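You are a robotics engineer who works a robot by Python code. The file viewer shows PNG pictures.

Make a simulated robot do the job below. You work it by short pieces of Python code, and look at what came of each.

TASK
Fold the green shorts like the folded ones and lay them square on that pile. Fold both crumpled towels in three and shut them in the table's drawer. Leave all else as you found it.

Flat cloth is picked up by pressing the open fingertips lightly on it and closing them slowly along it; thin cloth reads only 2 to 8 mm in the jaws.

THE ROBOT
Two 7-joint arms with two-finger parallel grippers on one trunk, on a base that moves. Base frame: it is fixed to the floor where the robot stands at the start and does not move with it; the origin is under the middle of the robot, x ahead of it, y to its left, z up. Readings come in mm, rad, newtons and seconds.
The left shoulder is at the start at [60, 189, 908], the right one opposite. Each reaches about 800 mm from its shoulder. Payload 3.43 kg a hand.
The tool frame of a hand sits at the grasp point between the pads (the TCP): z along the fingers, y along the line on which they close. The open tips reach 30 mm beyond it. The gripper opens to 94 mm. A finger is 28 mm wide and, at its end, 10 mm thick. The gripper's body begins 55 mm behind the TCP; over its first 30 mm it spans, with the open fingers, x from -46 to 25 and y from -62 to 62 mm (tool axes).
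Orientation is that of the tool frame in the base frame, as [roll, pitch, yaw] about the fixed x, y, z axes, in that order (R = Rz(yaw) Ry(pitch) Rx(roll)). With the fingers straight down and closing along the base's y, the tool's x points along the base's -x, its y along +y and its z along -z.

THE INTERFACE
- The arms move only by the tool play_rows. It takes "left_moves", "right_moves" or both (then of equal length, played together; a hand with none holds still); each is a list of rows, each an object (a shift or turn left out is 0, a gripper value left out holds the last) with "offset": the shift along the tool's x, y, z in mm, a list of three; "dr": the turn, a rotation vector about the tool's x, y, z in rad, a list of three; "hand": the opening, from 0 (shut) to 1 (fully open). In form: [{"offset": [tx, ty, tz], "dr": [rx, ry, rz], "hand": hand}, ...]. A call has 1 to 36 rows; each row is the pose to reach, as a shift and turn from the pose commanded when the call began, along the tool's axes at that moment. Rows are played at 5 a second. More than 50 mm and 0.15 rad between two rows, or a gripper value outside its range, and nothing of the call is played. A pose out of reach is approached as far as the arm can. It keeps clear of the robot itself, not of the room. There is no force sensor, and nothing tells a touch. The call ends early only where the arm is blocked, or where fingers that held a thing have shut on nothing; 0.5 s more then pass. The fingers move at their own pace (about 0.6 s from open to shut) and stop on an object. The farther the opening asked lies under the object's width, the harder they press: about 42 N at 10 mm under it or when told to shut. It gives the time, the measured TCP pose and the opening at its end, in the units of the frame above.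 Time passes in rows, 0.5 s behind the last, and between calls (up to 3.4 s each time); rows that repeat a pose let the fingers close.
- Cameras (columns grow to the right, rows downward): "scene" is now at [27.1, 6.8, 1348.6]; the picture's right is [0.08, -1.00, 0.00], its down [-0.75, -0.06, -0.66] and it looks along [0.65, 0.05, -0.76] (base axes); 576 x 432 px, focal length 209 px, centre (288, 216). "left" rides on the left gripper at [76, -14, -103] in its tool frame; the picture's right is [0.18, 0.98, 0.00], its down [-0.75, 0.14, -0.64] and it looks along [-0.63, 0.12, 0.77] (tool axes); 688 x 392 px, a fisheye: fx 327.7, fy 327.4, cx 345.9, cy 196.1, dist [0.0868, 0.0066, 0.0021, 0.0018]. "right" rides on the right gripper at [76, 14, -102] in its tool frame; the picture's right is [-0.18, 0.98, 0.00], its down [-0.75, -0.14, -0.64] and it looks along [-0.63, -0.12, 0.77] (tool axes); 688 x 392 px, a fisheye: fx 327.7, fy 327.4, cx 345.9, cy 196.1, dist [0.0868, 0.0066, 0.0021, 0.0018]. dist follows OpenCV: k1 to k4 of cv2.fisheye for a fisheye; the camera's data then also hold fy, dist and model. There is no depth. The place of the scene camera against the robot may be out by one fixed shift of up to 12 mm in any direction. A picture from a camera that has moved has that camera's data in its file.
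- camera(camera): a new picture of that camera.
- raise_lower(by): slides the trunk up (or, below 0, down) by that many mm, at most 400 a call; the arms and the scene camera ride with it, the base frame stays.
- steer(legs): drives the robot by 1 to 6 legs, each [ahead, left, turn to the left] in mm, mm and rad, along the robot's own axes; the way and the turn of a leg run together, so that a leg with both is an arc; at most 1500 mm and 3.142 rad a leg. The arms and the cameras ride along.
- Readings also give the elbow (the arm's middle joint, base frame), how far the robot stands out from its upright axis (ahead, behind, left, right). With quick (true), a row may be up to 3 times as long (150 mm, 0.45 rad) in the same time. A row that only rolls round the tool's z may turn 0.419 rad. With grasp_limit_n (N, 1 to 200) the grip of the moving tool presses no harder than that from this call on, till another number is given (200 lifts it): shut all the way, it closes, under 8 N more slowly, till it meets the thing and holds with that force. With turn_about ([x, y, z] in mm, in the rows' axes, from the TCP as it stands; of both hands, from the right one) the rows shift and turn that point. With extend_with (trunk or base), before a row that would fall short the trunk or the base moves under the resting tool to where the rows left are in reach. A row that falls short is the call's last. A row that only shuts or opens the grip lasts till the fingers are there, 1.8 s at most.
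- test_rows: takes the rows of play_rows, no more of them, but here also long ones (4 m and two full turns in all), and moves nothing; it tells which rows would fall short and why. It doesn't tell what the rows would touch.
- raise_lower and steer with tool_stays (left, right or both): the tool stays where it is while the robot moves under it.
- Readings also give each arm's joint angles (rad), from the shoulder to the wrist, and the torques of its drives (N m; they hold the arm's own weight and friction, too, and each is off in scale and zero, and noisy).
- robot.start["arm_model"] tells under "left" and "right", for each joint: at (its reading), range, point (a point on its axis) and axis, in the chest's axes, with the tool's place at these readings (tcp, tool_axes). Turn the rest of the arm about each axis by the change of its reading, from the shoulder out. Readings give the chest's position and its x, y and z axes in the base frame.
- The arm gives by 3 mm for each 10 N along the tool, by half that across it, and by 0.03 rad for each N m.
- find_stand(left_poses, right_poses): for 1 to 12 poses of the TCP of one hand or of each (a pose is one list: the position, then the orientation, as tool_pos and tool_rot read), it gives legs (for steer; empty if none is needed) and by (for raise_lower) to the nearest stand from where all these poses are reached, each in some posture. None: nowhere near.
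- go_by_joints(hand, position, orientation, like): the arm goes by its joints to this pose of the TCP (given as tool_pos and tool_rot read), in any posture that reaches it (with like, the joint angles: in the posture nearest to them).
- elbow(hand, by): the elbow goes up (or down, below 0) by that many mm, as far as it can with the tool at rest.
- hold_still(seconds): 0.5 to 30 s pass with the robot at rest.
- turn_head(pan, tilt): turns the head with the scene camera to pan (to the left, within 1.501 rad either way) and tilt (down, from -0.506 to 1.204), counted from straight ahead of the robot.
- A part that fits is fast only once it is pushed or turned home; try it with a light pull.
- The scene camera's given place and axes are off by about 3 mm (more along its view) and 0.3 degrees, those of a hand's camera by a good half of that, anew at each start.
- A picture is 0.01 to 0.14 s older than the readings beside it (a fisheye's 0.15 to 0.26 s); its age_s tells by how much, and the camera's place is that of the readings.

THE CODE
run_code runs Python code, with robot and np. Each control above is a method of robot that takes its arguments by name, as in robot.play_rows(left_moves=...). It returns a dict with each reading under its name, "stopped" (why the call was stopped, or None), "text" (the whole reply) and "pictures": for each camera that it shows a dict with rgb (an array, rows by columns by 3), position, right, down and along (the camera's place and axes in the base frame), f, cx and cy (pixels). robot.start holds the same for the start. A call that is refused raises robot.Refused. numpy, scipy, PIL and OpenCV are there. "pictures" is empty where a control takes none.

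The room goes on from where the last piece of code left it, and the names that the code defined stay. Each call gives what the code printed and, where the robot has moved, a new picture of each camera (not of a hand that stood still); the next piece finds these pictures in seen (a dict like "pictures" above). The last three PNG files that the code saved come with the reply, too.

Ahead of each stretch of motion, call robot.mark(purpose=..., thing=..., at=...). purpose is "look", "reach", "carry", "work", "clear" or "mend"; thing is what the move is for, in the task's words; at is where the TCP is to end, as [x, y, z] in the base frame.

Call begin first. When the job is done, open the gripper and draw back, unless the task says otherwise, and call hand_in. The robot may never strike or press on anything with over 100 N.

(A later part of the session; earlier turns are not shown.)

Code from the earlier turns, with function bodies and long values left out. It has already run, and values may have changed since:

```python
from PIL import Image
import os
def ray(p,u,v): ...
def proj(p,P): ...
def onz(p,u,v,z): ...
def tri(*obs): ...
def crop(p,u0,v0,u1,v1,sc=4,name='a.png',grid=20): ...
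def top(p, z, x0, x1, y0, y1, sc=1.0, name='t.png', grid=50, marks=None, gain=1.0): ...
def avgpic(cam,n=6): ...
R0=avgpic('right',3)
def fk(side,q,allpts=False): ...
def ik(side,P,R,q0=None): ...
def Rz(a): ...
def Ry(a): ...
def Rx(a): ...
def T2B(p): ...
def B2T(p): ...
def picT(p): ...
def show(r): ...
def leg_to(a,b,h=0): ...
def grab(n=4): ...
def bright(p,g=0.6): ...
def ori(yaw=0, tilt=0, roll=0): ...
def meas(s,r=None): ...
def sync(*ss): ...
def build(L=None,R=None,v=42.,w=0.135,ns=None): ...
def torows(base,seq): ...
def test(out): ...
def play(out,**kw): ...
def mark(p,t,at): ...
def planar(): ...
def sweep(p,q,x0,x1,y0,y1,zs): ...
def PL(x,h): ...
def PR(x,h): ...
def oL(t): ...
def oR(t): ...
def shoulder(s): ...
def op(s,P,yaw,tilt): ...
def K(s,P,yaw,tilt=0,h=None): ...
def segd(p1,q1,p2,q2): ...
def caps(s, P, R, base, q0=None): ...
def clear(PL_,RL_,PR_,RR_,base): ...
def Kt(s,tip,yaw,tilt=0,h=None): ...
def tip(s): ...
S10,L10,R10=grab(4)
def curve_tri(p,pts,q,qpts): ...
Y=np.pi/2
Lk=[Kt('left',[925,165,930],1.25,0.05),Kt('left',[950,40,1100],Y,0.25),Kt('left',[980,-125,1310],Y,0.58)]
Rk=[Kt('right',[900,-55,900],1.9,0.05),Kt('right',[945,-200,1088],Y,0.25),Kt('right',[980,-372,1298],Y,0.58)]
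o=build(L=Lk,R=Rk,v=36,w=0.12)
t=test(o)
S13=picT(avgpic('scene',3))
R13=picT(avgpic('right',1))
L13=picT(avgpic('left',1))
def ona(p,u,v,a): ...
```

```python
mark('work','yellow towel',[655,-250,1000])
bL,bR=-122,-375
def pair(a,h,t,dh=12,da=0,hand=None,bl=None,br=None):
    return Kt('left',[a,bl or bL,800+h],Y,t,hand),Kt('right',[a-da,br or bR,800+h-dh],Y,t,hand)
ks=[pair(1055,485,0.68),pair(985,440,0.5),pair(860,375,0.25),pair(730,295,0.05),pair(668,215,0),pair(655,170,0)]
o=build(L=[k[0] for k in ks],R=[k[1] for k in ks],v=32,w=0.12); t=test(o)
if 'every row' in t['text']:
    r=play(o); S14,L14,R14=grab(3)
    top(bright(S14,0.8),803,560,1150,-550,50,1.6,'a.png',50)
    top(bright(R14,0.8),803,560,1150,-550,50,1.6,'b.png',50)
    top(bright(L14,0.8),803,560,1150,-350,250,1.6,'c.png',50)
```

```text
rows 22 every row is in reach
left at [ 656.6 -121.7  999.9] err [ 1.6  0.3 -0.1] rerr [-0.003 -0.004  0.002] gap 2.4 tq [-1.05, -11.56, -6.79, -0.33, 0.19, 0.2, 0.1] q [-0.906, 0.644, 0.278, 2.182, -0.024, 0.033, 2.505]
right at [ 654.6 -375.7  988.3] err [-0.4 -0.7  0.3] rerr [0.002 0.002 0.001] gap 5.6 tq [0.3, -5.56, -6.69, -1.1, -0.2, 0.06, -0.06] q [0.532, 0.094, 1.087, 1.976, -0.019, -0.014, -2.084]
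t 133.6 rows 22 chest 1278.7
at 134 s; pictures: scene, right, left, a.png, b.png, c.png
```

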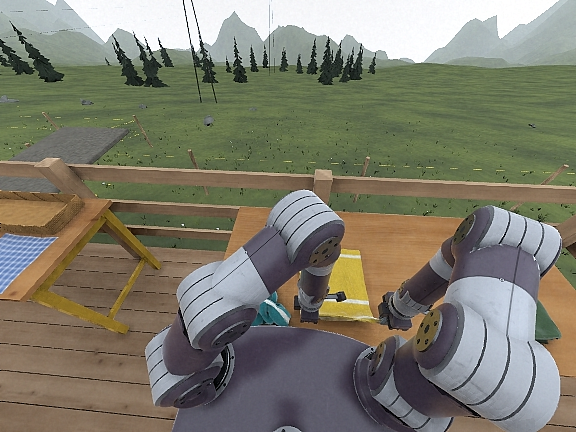

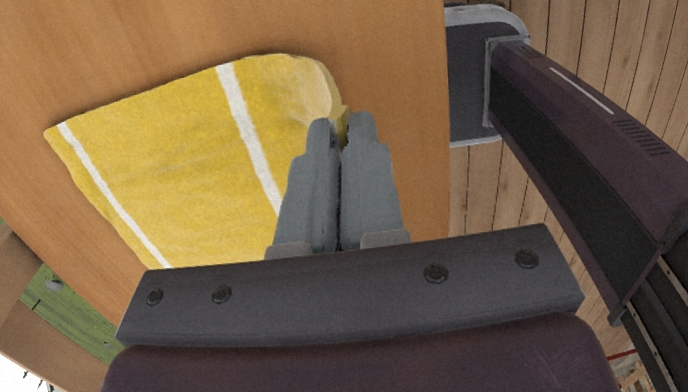

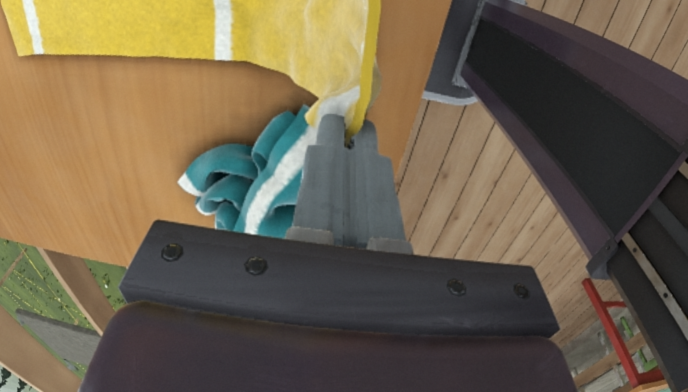

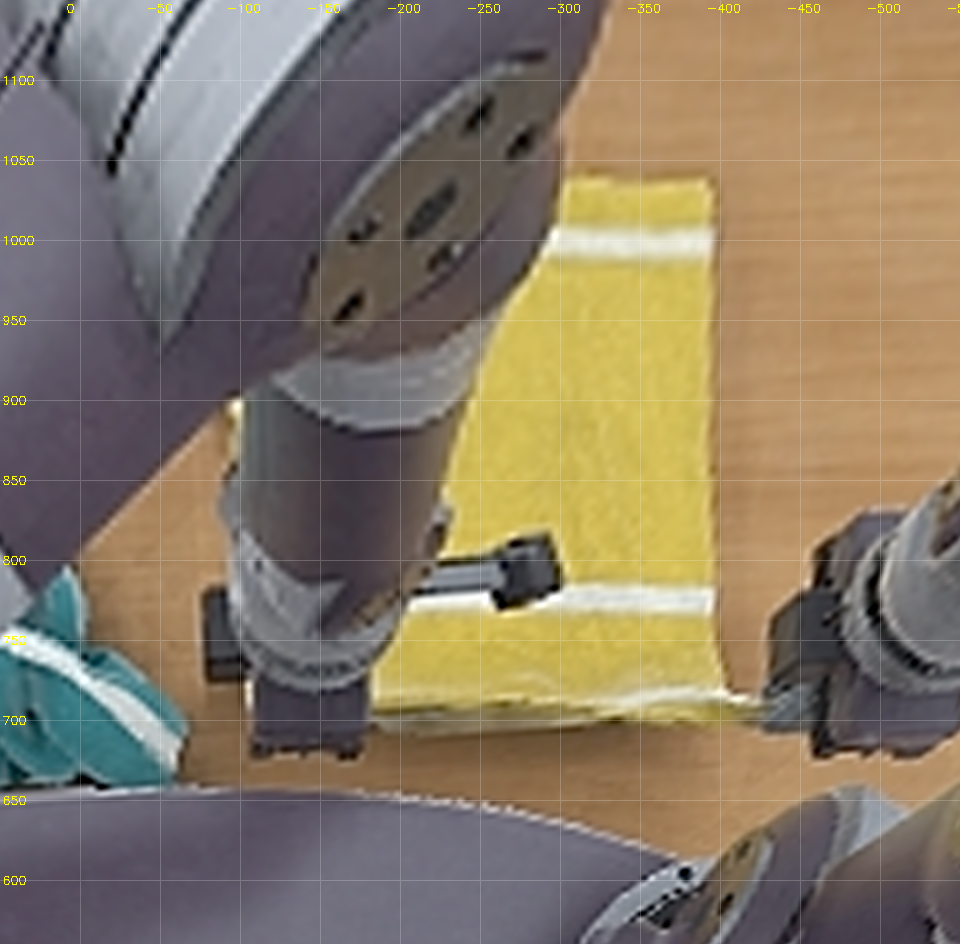

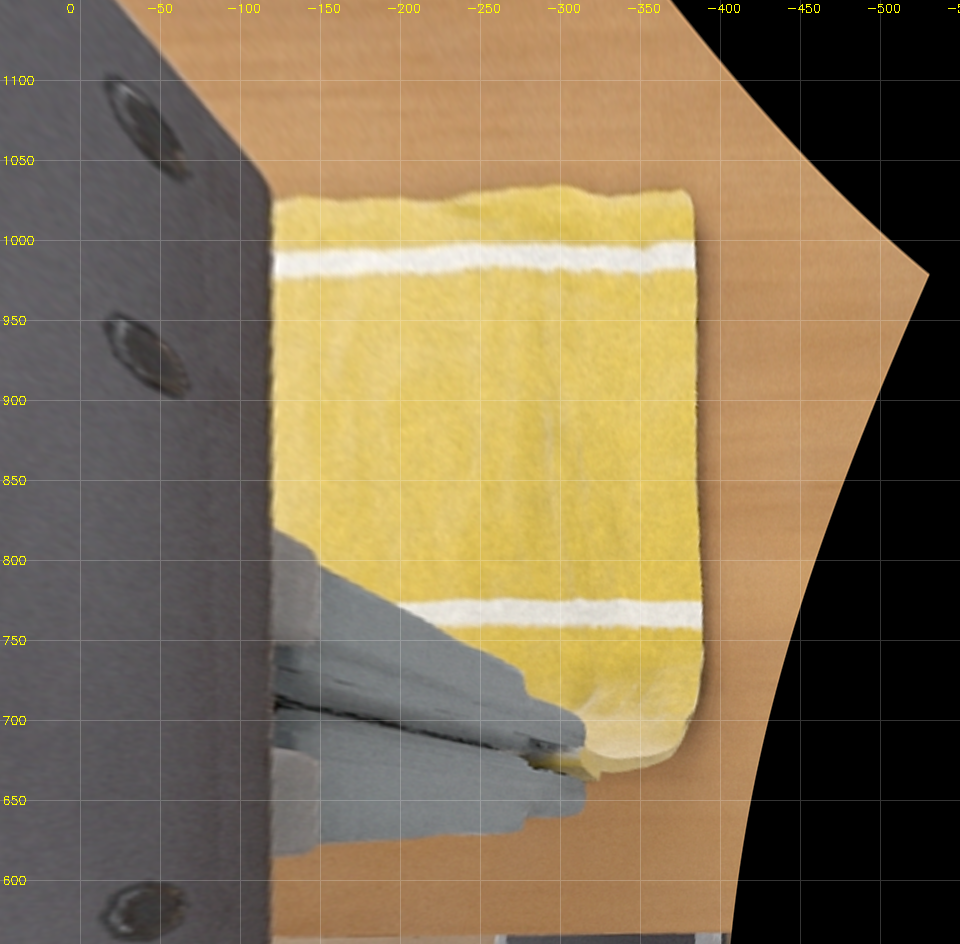

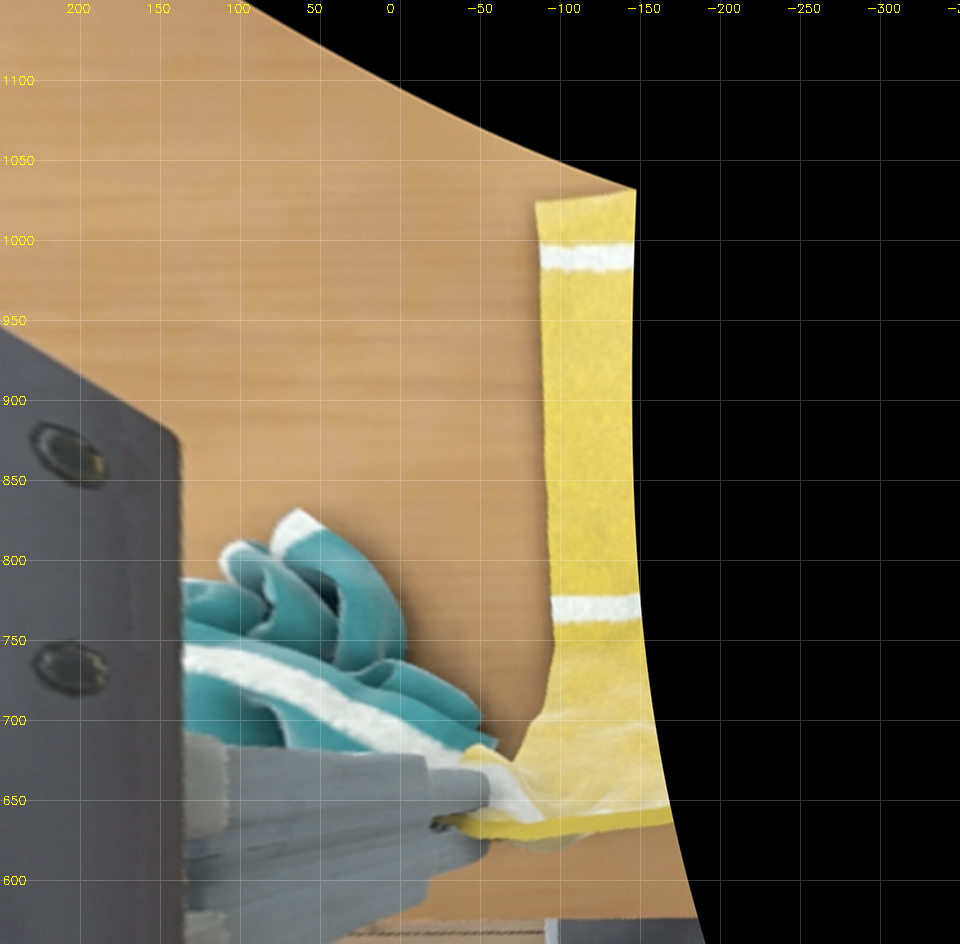

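```python
mark('work','yellow towel',[836,-250,842])
ks=[pair(688,152,-0.05,12,4),pair(745,112,-0.15,10,9),pair(805,56,-0.3,6,14),pair(836,13,-0.35,0,17)]
o=build(L=[k[0] for k in ks],R=[k[1] for k in ks],v=26,w=0.12); t=test(o)
if 'every row' in t['text']:
    r=play(o)
    ks=[pair(836,15,-0.2,0,14,0.45),pair(868,24,-0.1,0,8,0.5),pair(890,70,0,0,0,0.5),pair(900,110,0,0,0,0.45)]
    o=build(L=[k[0] for k in ks],R=[k[1] for k in ks],v=26,w=0.12,ns=[3,2,2,2]); r=play(o)
    S14,L14,R14=grab(3)
    top(bright(S14,0.8),806,560,1150,-550,50,1.6,'a.png',50)
    top(bright(R14,0.8),806,560,1150,-550,50,1.6,'b.png',50)
```

```text
rows 12 every row is in reach
left at [ 844.1 -127.4  841.4] err [-0.6  0.1  0.2] rerr [-0.01  -0.009 -0.001] gap 2.4 tq [-0.78, -17.66, -8.83, -2.08, 0.19, 0.3, 0.06] q [-0.567, 1.644, -0.112, 1.004, 0.003, 0.941, 2.135]
right at [ 829.  -378.5  841. ] err [ 0.2 -0.5 -0.2] rerr [-0.005 -0.001 -0.   ] gap 5.9 tq [-0.02, -13.84, -7.35, -2.34, -0.13, 0.39, -0.05] q [0.293, 1.168, 0.67, 0.869, -0.007, 0.78, -1.857]
t 137.2 rows 12 chest 1279.1
left at [ 901.3 -121.7  940.1] err [1.3 0.3 0.1] rerr [ 0.002  0.002 -0.001] gap 42.0 tq [-0.78, -18.16, -8.94, -2.17, 0.34, -0.04, 0.03] q [-0.494, 1.22, -0.024, 1.4, 0.0, 0.546, 2.065]
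right at [ 899.1 -375.3  940.8] err [-0.9 -0.3  0.8] rerr [-0.002  0.004 -0.001] gap 42.7 tq [-0.06, -12.43, -9.0, -3.56, -0.14, 0.06, -0.07] q [0.241, 0.756, 0.784, 1.084, -0.005, 0.518, -1.806]
t 140.2 rows 10 chest 1279.1
at 140 s; pictures: scene, right, left, a.png, b.png
```

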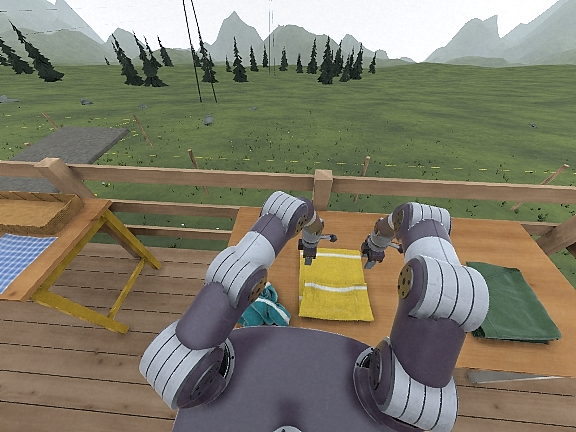

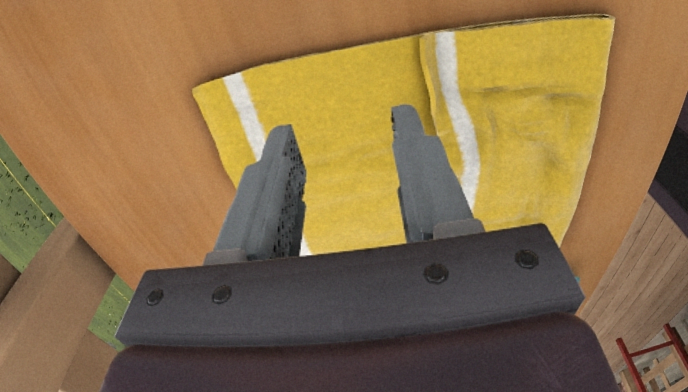

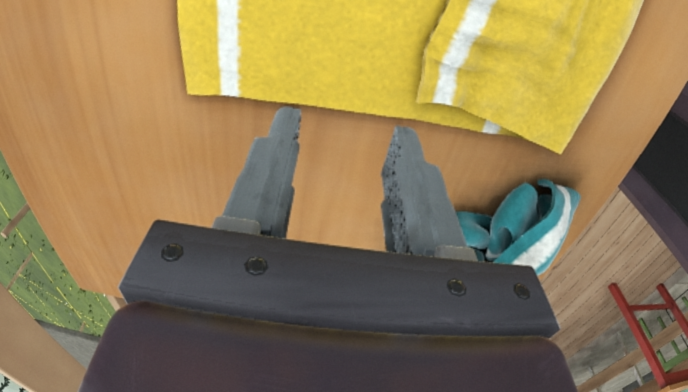

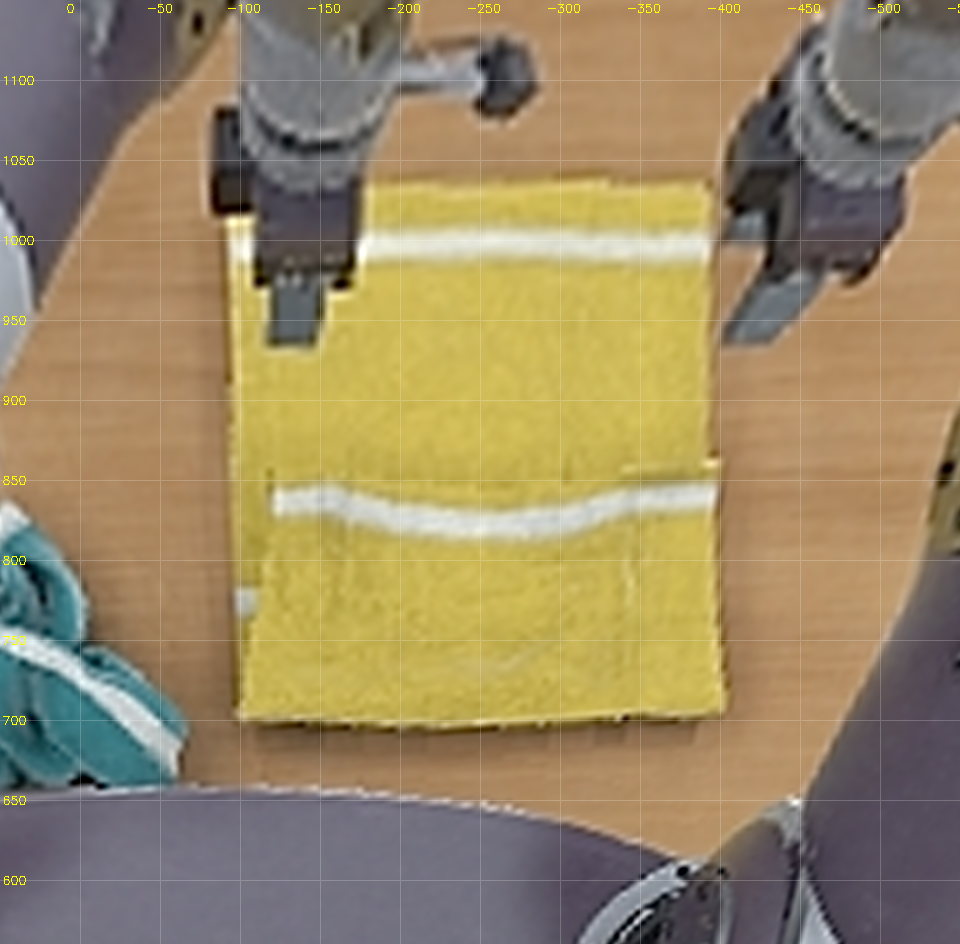

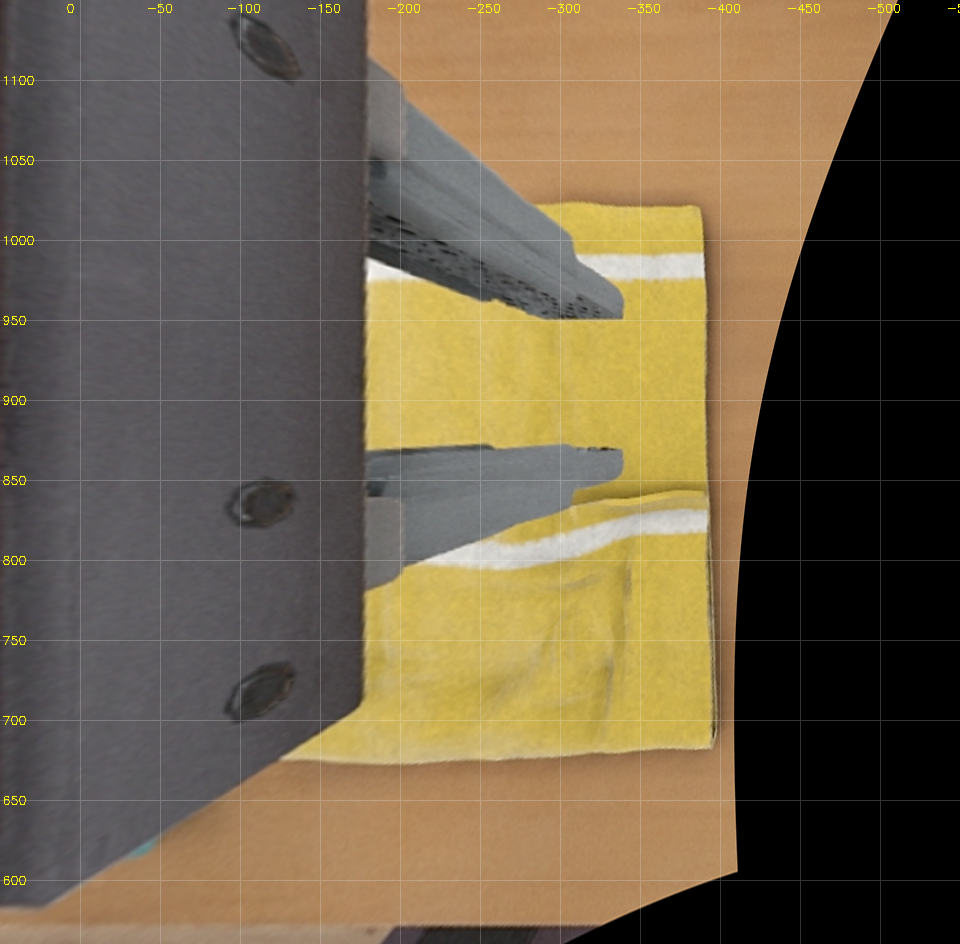

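```python
mark('reach','yellow towel',[1009,-104,832])
r=robot.steer(legs=[leg_to(490,-90,0)]); show(r); sync()
o=build(L=[Kt('left',[1007,-104,840],Y,0,0.45)],R=[Kt('right',[1007,-370,840],Y,0,0.45)],v=30); t=test(o)
if 'every row' in t['text']:
    r=play(o); S15,L15,R15=grab(2)
    top(bright(L15,0.8),803,760,1080,-180,-20,3.5,'a.png',20,marks=[(1007,-104)])
    top(bright(R15,0.8),803,760,1080,-440,-280,3.5,'b.png',20,marks=[(1007,-370)])
```

```text
left T [ 973.9 -130.   939.2] rot [3.138, 0.002, -1.406] gap 42.0 q [-0.494, 1.216, -0.021, 1.407, 0.0, 0.539, 2.066]
right T [ 972.  -383.9  940.4] rot [3.138, -0.002, -1.406] gap 42.7 q [0.241, 0.754, 0.784, 1.087, -0.005, 0.517, -1.808]
t 141.9 base T [490.6 -90.5] -0.005 chest z 1278.8 stopped None
rows 3 every row is in reach
left at [1007.7 -104.4  869.9] err [ 0.7 -0.4 -0.1] rerr [ 0.     0.006 -0.003] gap 42.0 tq [-1.18, -18.56, -9.47, -2.82, 0.19, -0.01, 0.08] q [-0.417, 1.47, -0.044, 1.134, 0.002, 0.583, 1.988]
right at [1006.9 -369.9  869.9] err [-0.1  0.1 -0.1] rerr [-0.002  0.006 -0.004] gap 42.7 tq [-0.11, -14.07, -8.37, -3.41, -0.05, -0.03, -0.11] q [0.192, 1.101, 0.653, 0.831, -0.005, 0.559, -1.758]
t 142.9 rows 3 chest 1278.9
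at 143 s; pictures: scene, right, left, a.png, b.png
```

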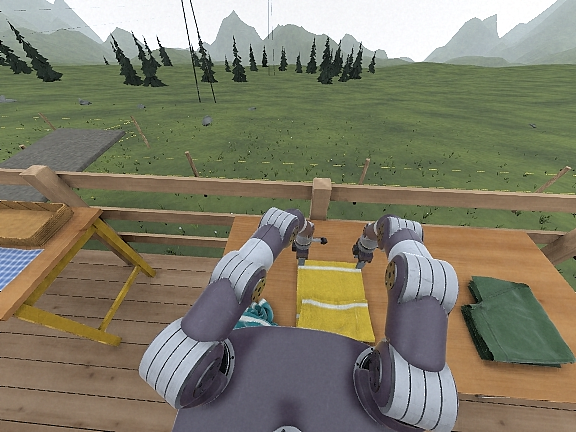

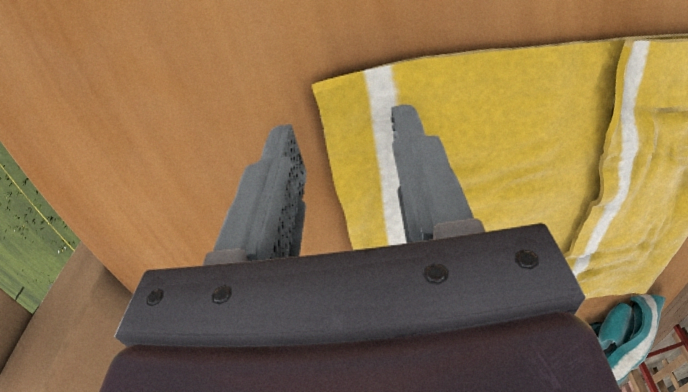

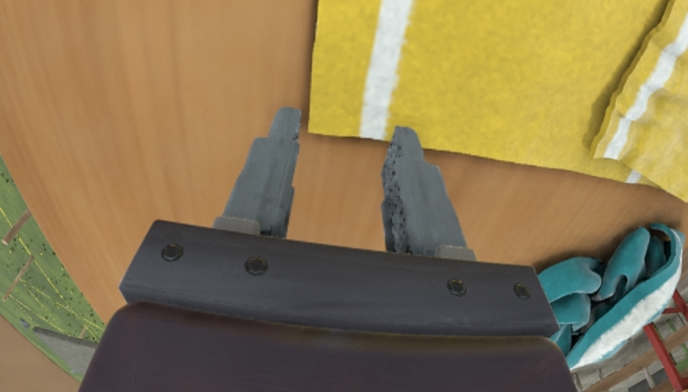

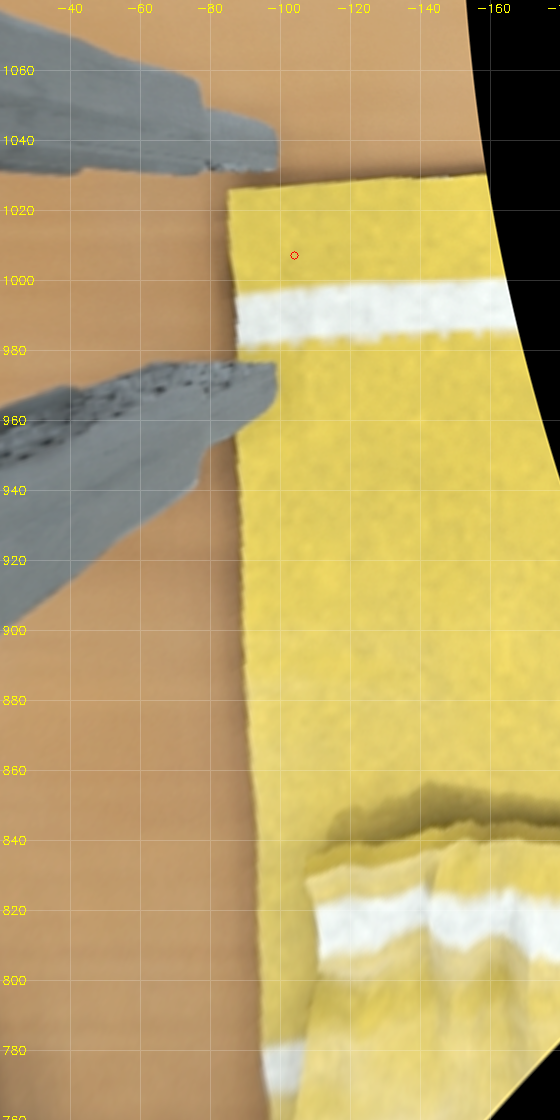

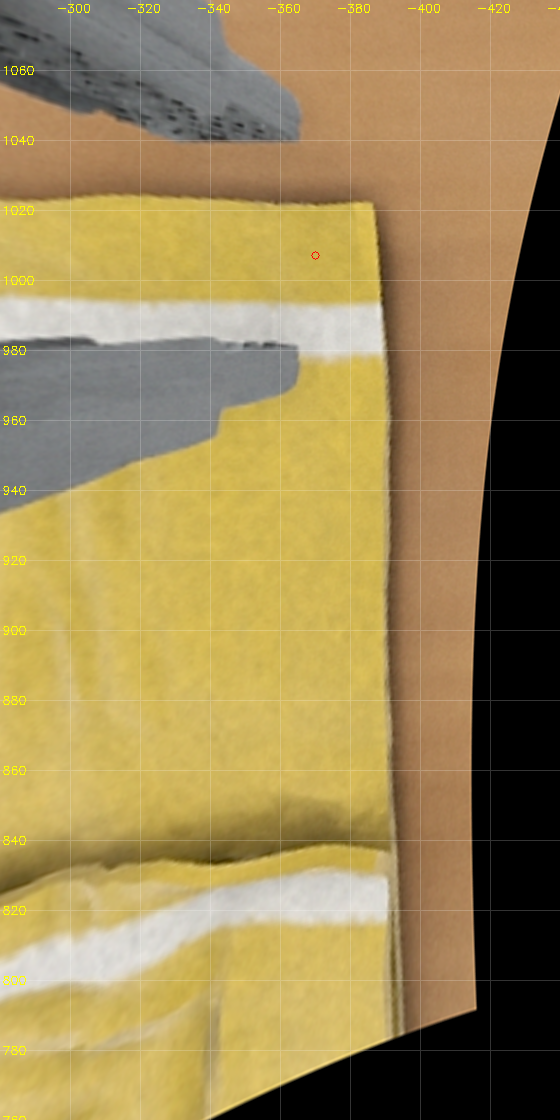

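```python
def pinch(L=None,R=None,z=829.5,n=4):
    k={}
    for s,p in(('L',L),('R',R)):
        if p is None: continue
        zz=p[2] if len(p)>2 else z
        k[s]=[([p[0],p[1],zz+12],),([p[0],p[1],zz],),([p[0],p[1],zz],None,0.0),(None,None,0.0)]
    o=build(**k,ns=[1,2,n,1],v=30); return play(o)
r=pinch(L=(1011,-104),R=(1006,-369))
S15,L15,R15=grab(2)
top(bright(L15,0.8),803,660,1080,-180,-20,2.5,'a.png',20)
top(bright(R15,0.8),803,660,1080,-440,-280,2.5,'b.png',20)
top(bright(S15,0.8),806,660,1100,-450,-50,2,'c.png',50)
```

```text
left at [1010.5 -104.1  831.4] err [-0.5 -0.1  1.9] rerr [ 0.     0.002 -0.005] gap 4.2 tq [-0.32, -16.25, -8.15, -2.32, 0.09, -0.2, 0.06] q [-0.414, 1.62, -0.061, 0.972, 0.002, 0.613, 1.981]
right at [1005.5 -368.7  832. ] err [-0.5  0.3  2.5] rerr [ 0.003 -0.001 -0.003] gap 4.2 tq [0.79, -12.52, -7.35, -3.14, -0.35, -0.4, -0.08] q [0.194, 1.251, 0.604, 0.74, 0.005, 0.545, -1.768]
t 146.5 rows 8 chest 1279.1
at 147 s; pictures: scene, right, left, a.png, b.png, c.png
```

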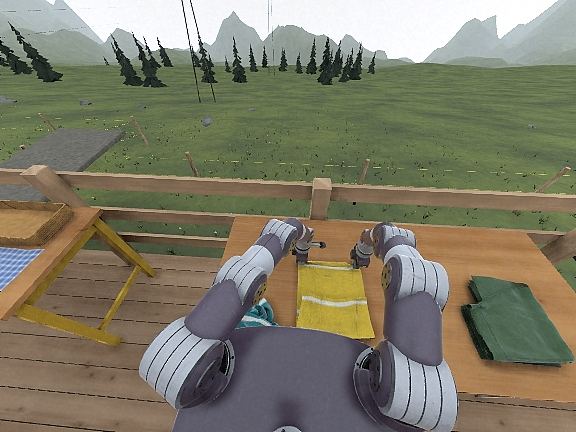

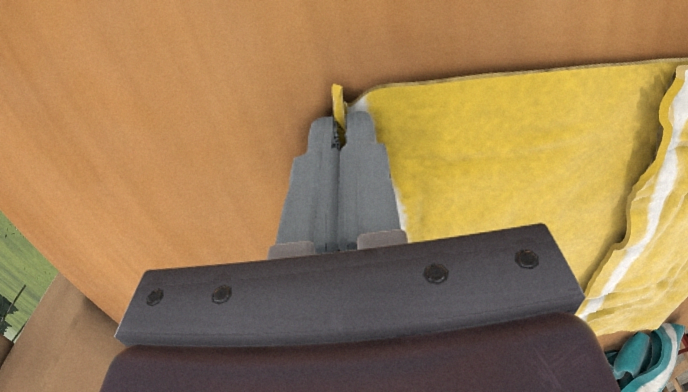

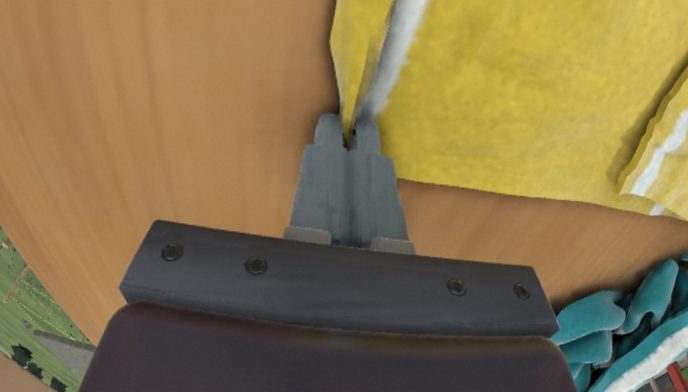

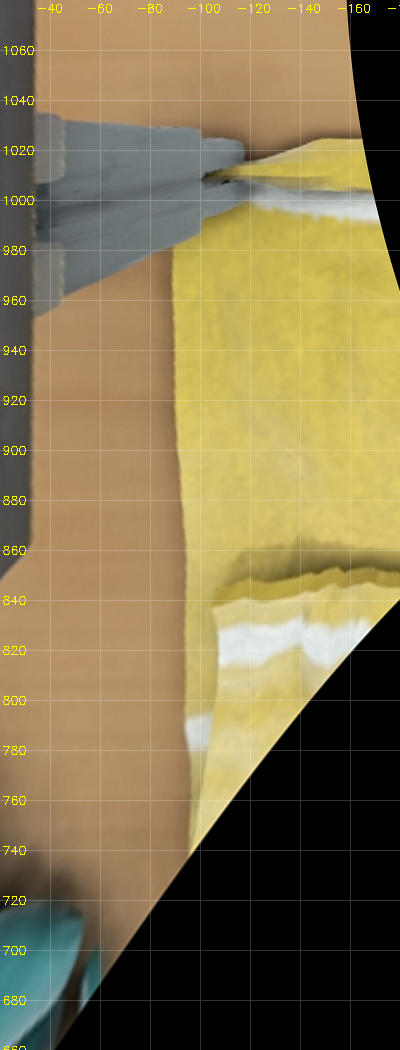

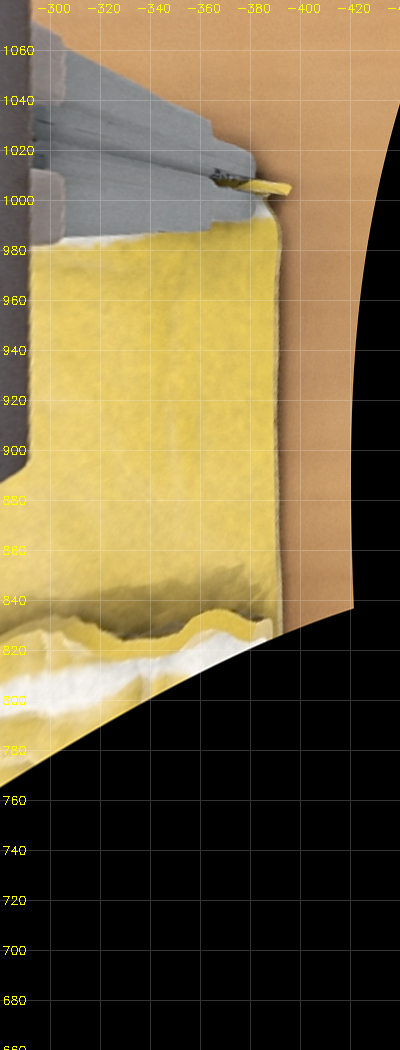

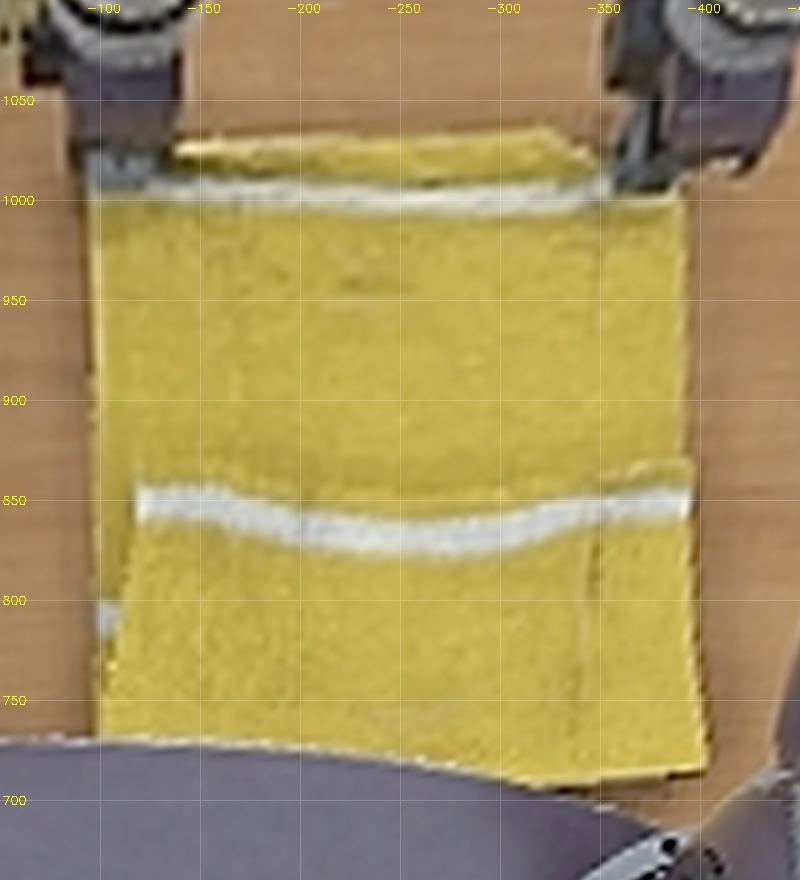

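```python
mark('work','yellow towel',[744,-247,850])
def pr(a,h,t,bl,br,hand=None,da=0):
    return Kt('left',[a,bl,800+h],Y,t,hand),Kt('right',[a-da,br,800+h],Y,t,hand)
ks=[pr(978,58,0,-105,-370,da=5),pr(918,108,0,-107,-372,da=4),pr(850,114,0.05,-110,-375,da=3),pr(785,72,0.12,-113,-378,da=2),pr(745,20,0.2,-115,-380)]
o=build(L=[k[0] for k in ks],R=[k[1] for k in ks],v=28,w=0.12); t=test(o)
if 'every row' in t['text']:
    r=play(o)
    mark('clear','yellow towel',[700,-247,940])
    ks=[pr(742,22,0.15,-115,-380,0.42),pr(712,28,0.1,-115,-380,0.5),pr(698,65,0.0,-115,-380,0.5),pr(715,130,0,-105,-380,0.5)]
    o=build(L=[k[0] for k in ks],R=[k[1] for k in ks],v=28,w=0.12,ns=[3,2,2,2]); t=test(o)
    if 'every row' in t['text']: r=play(o)
    S16,L16,R16=grab(3)
    top(bright(S16,0.8),812,600,1000,-450,-50,2,'a.png',50)
    top(bright(R16,0.8),812,600,1000,-450,-50,2,'b.png',50)
```

```text
rows 15 every row is in reach
left at [ 740.6 -111.3  850.4] err [-0.4 -0.7  1. ] rerr [-0.006  0.     0.002] gap 4.2 tq [-0.12, -10.6, -3.59, 3.71, 0.6, 0.46, 0.11] q [-0.831, 1.1, 0.454, 1.937, -0.007, -0.555, 2.414]
right at [ 738.  -375.5  849.9] err [-1.7  1.7  0.5] rerr [ 0.01  -0.001  0.   ] gap 3.8 tq [0.5, -8.38, -5.31, -0.33, 0.46, -0.7, -0.13] q [0.478, 0.557, 1.4, 1.487, -0.017, -0.499, -2.037]
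t 150.0 rows 15 chest 1277.4
rows 10 every row is in reach
left at [ 715.  -104.6  959.7] err [-0.   0.4 -0.3] rerr [0.004 0.    0.002] gap 47.2 tq [-1.32, -11.44, -6.42, 0.36, 0.31, 0.1, 0.02] q [-0.892, 0.738, 0.349, 2.19, 0.009, -0.136, 2.459]
right at [ 713.9 -379.4  960.2] err [-1.1  0.6  0.2] rerr [-0.003 -0.004  0.003] gap 46.5 tq [0.24, -5.53, -6.01, -0.63, -0.16, 0.1, -0.02] q [0.545, 0.154, 1.178, 1.923, 0.017, -0.119, -2.138]
t 152.9 rows 10 chest 1277.4
at 153 s; pictures: scene, right, left, a.png, b.png
```

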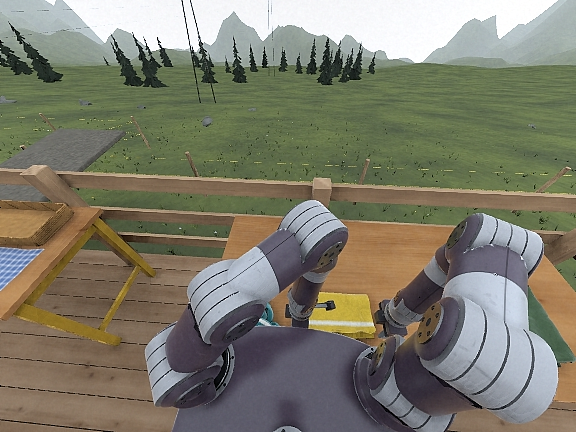

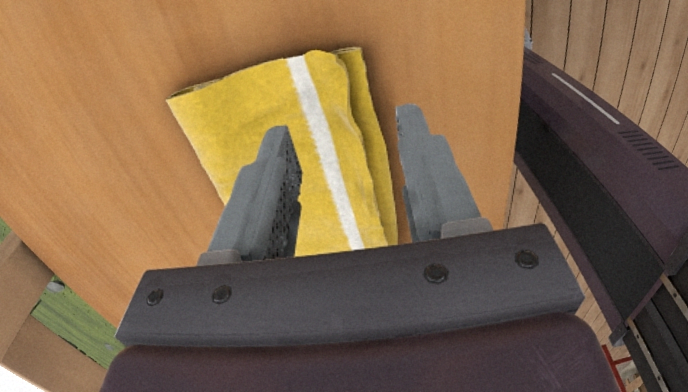

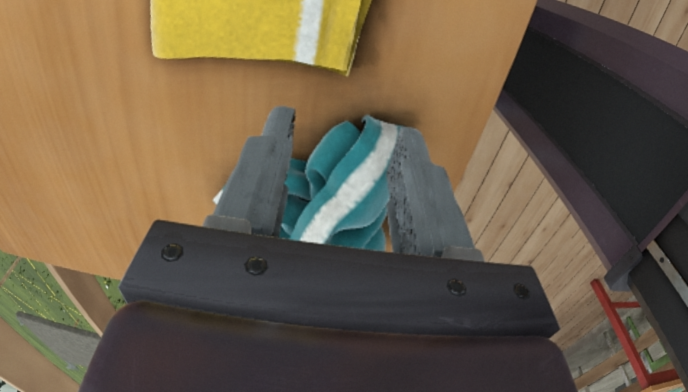

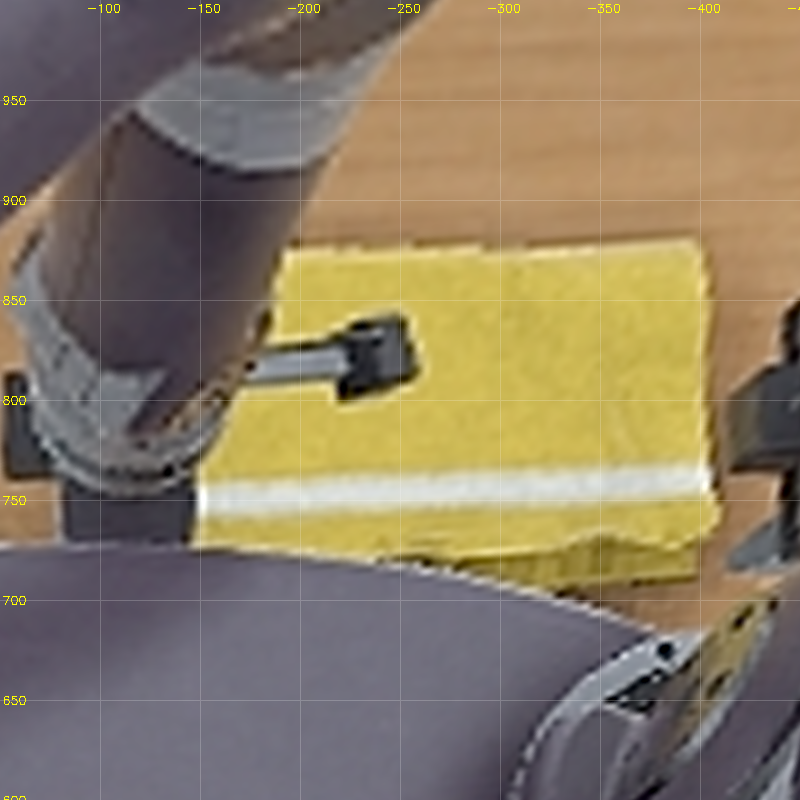

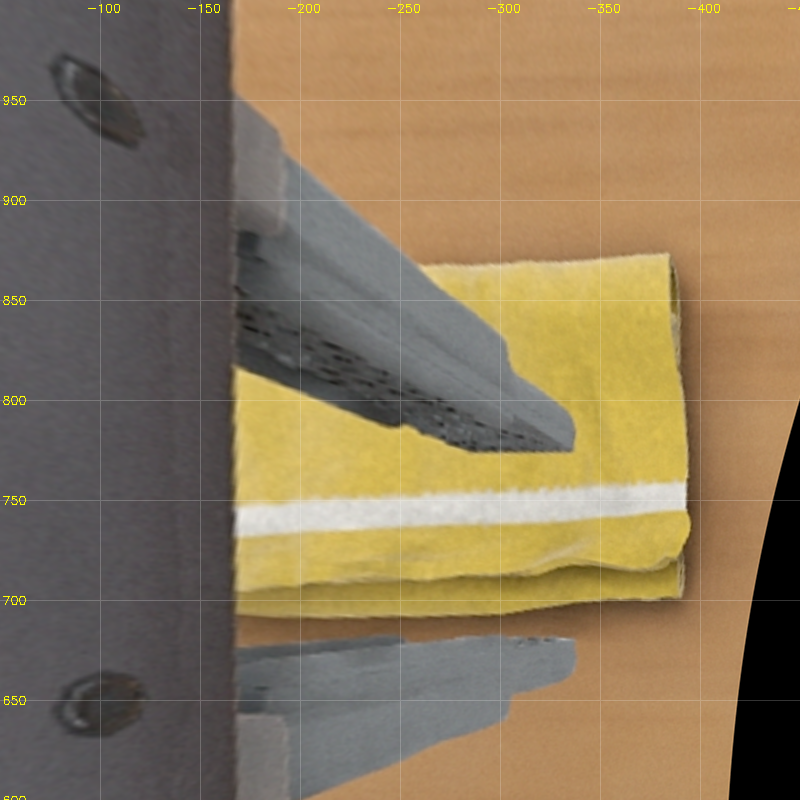

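```python
L16=picT(avgpic('left',5))
crop(bright(L16,0.7),200,100,420,260,6,'a.png',10)
def tile(items,name,cols=2):
    ims=[]
    for p,u0,v0,u1,v1,sc in items:
        crop(bright(p,0.7),u0,v0,u1,v1,sc,'tmp.png',20); ims.append(np.array(Image.open('tmp.png')))
    os.remove('tmp.png')
    H=max(i.shape[0] for i in ims);W=max(i.shape[1] for i in ims); rows=int(np.ceil(len(ims)/cols))
    o=np.zeros((H*rows,W*cols,3),np.uint8)
    for k,i in enumerate(ims): o[k//cols*H:k//cols*H+i.shape[0],k%cols*W:k%cols*W+i.shape[1]]=i
    Image.fromarray(o).save(name)
tile([(L13,495,180,635,300,5),(R13,555,190,688,300,5),(L14,420,160,600,290,4),(L15,530,210,688,380,4)],'b.png')
tile([(R14,560,250,688,392,4),(R10,570,0,688,150,4),(S10,225,275,300,335,9),(R0,580,270,688,392,5)],'c.png')
```

```text
at 153 s; pictures: a.png, b.png, c.png
```

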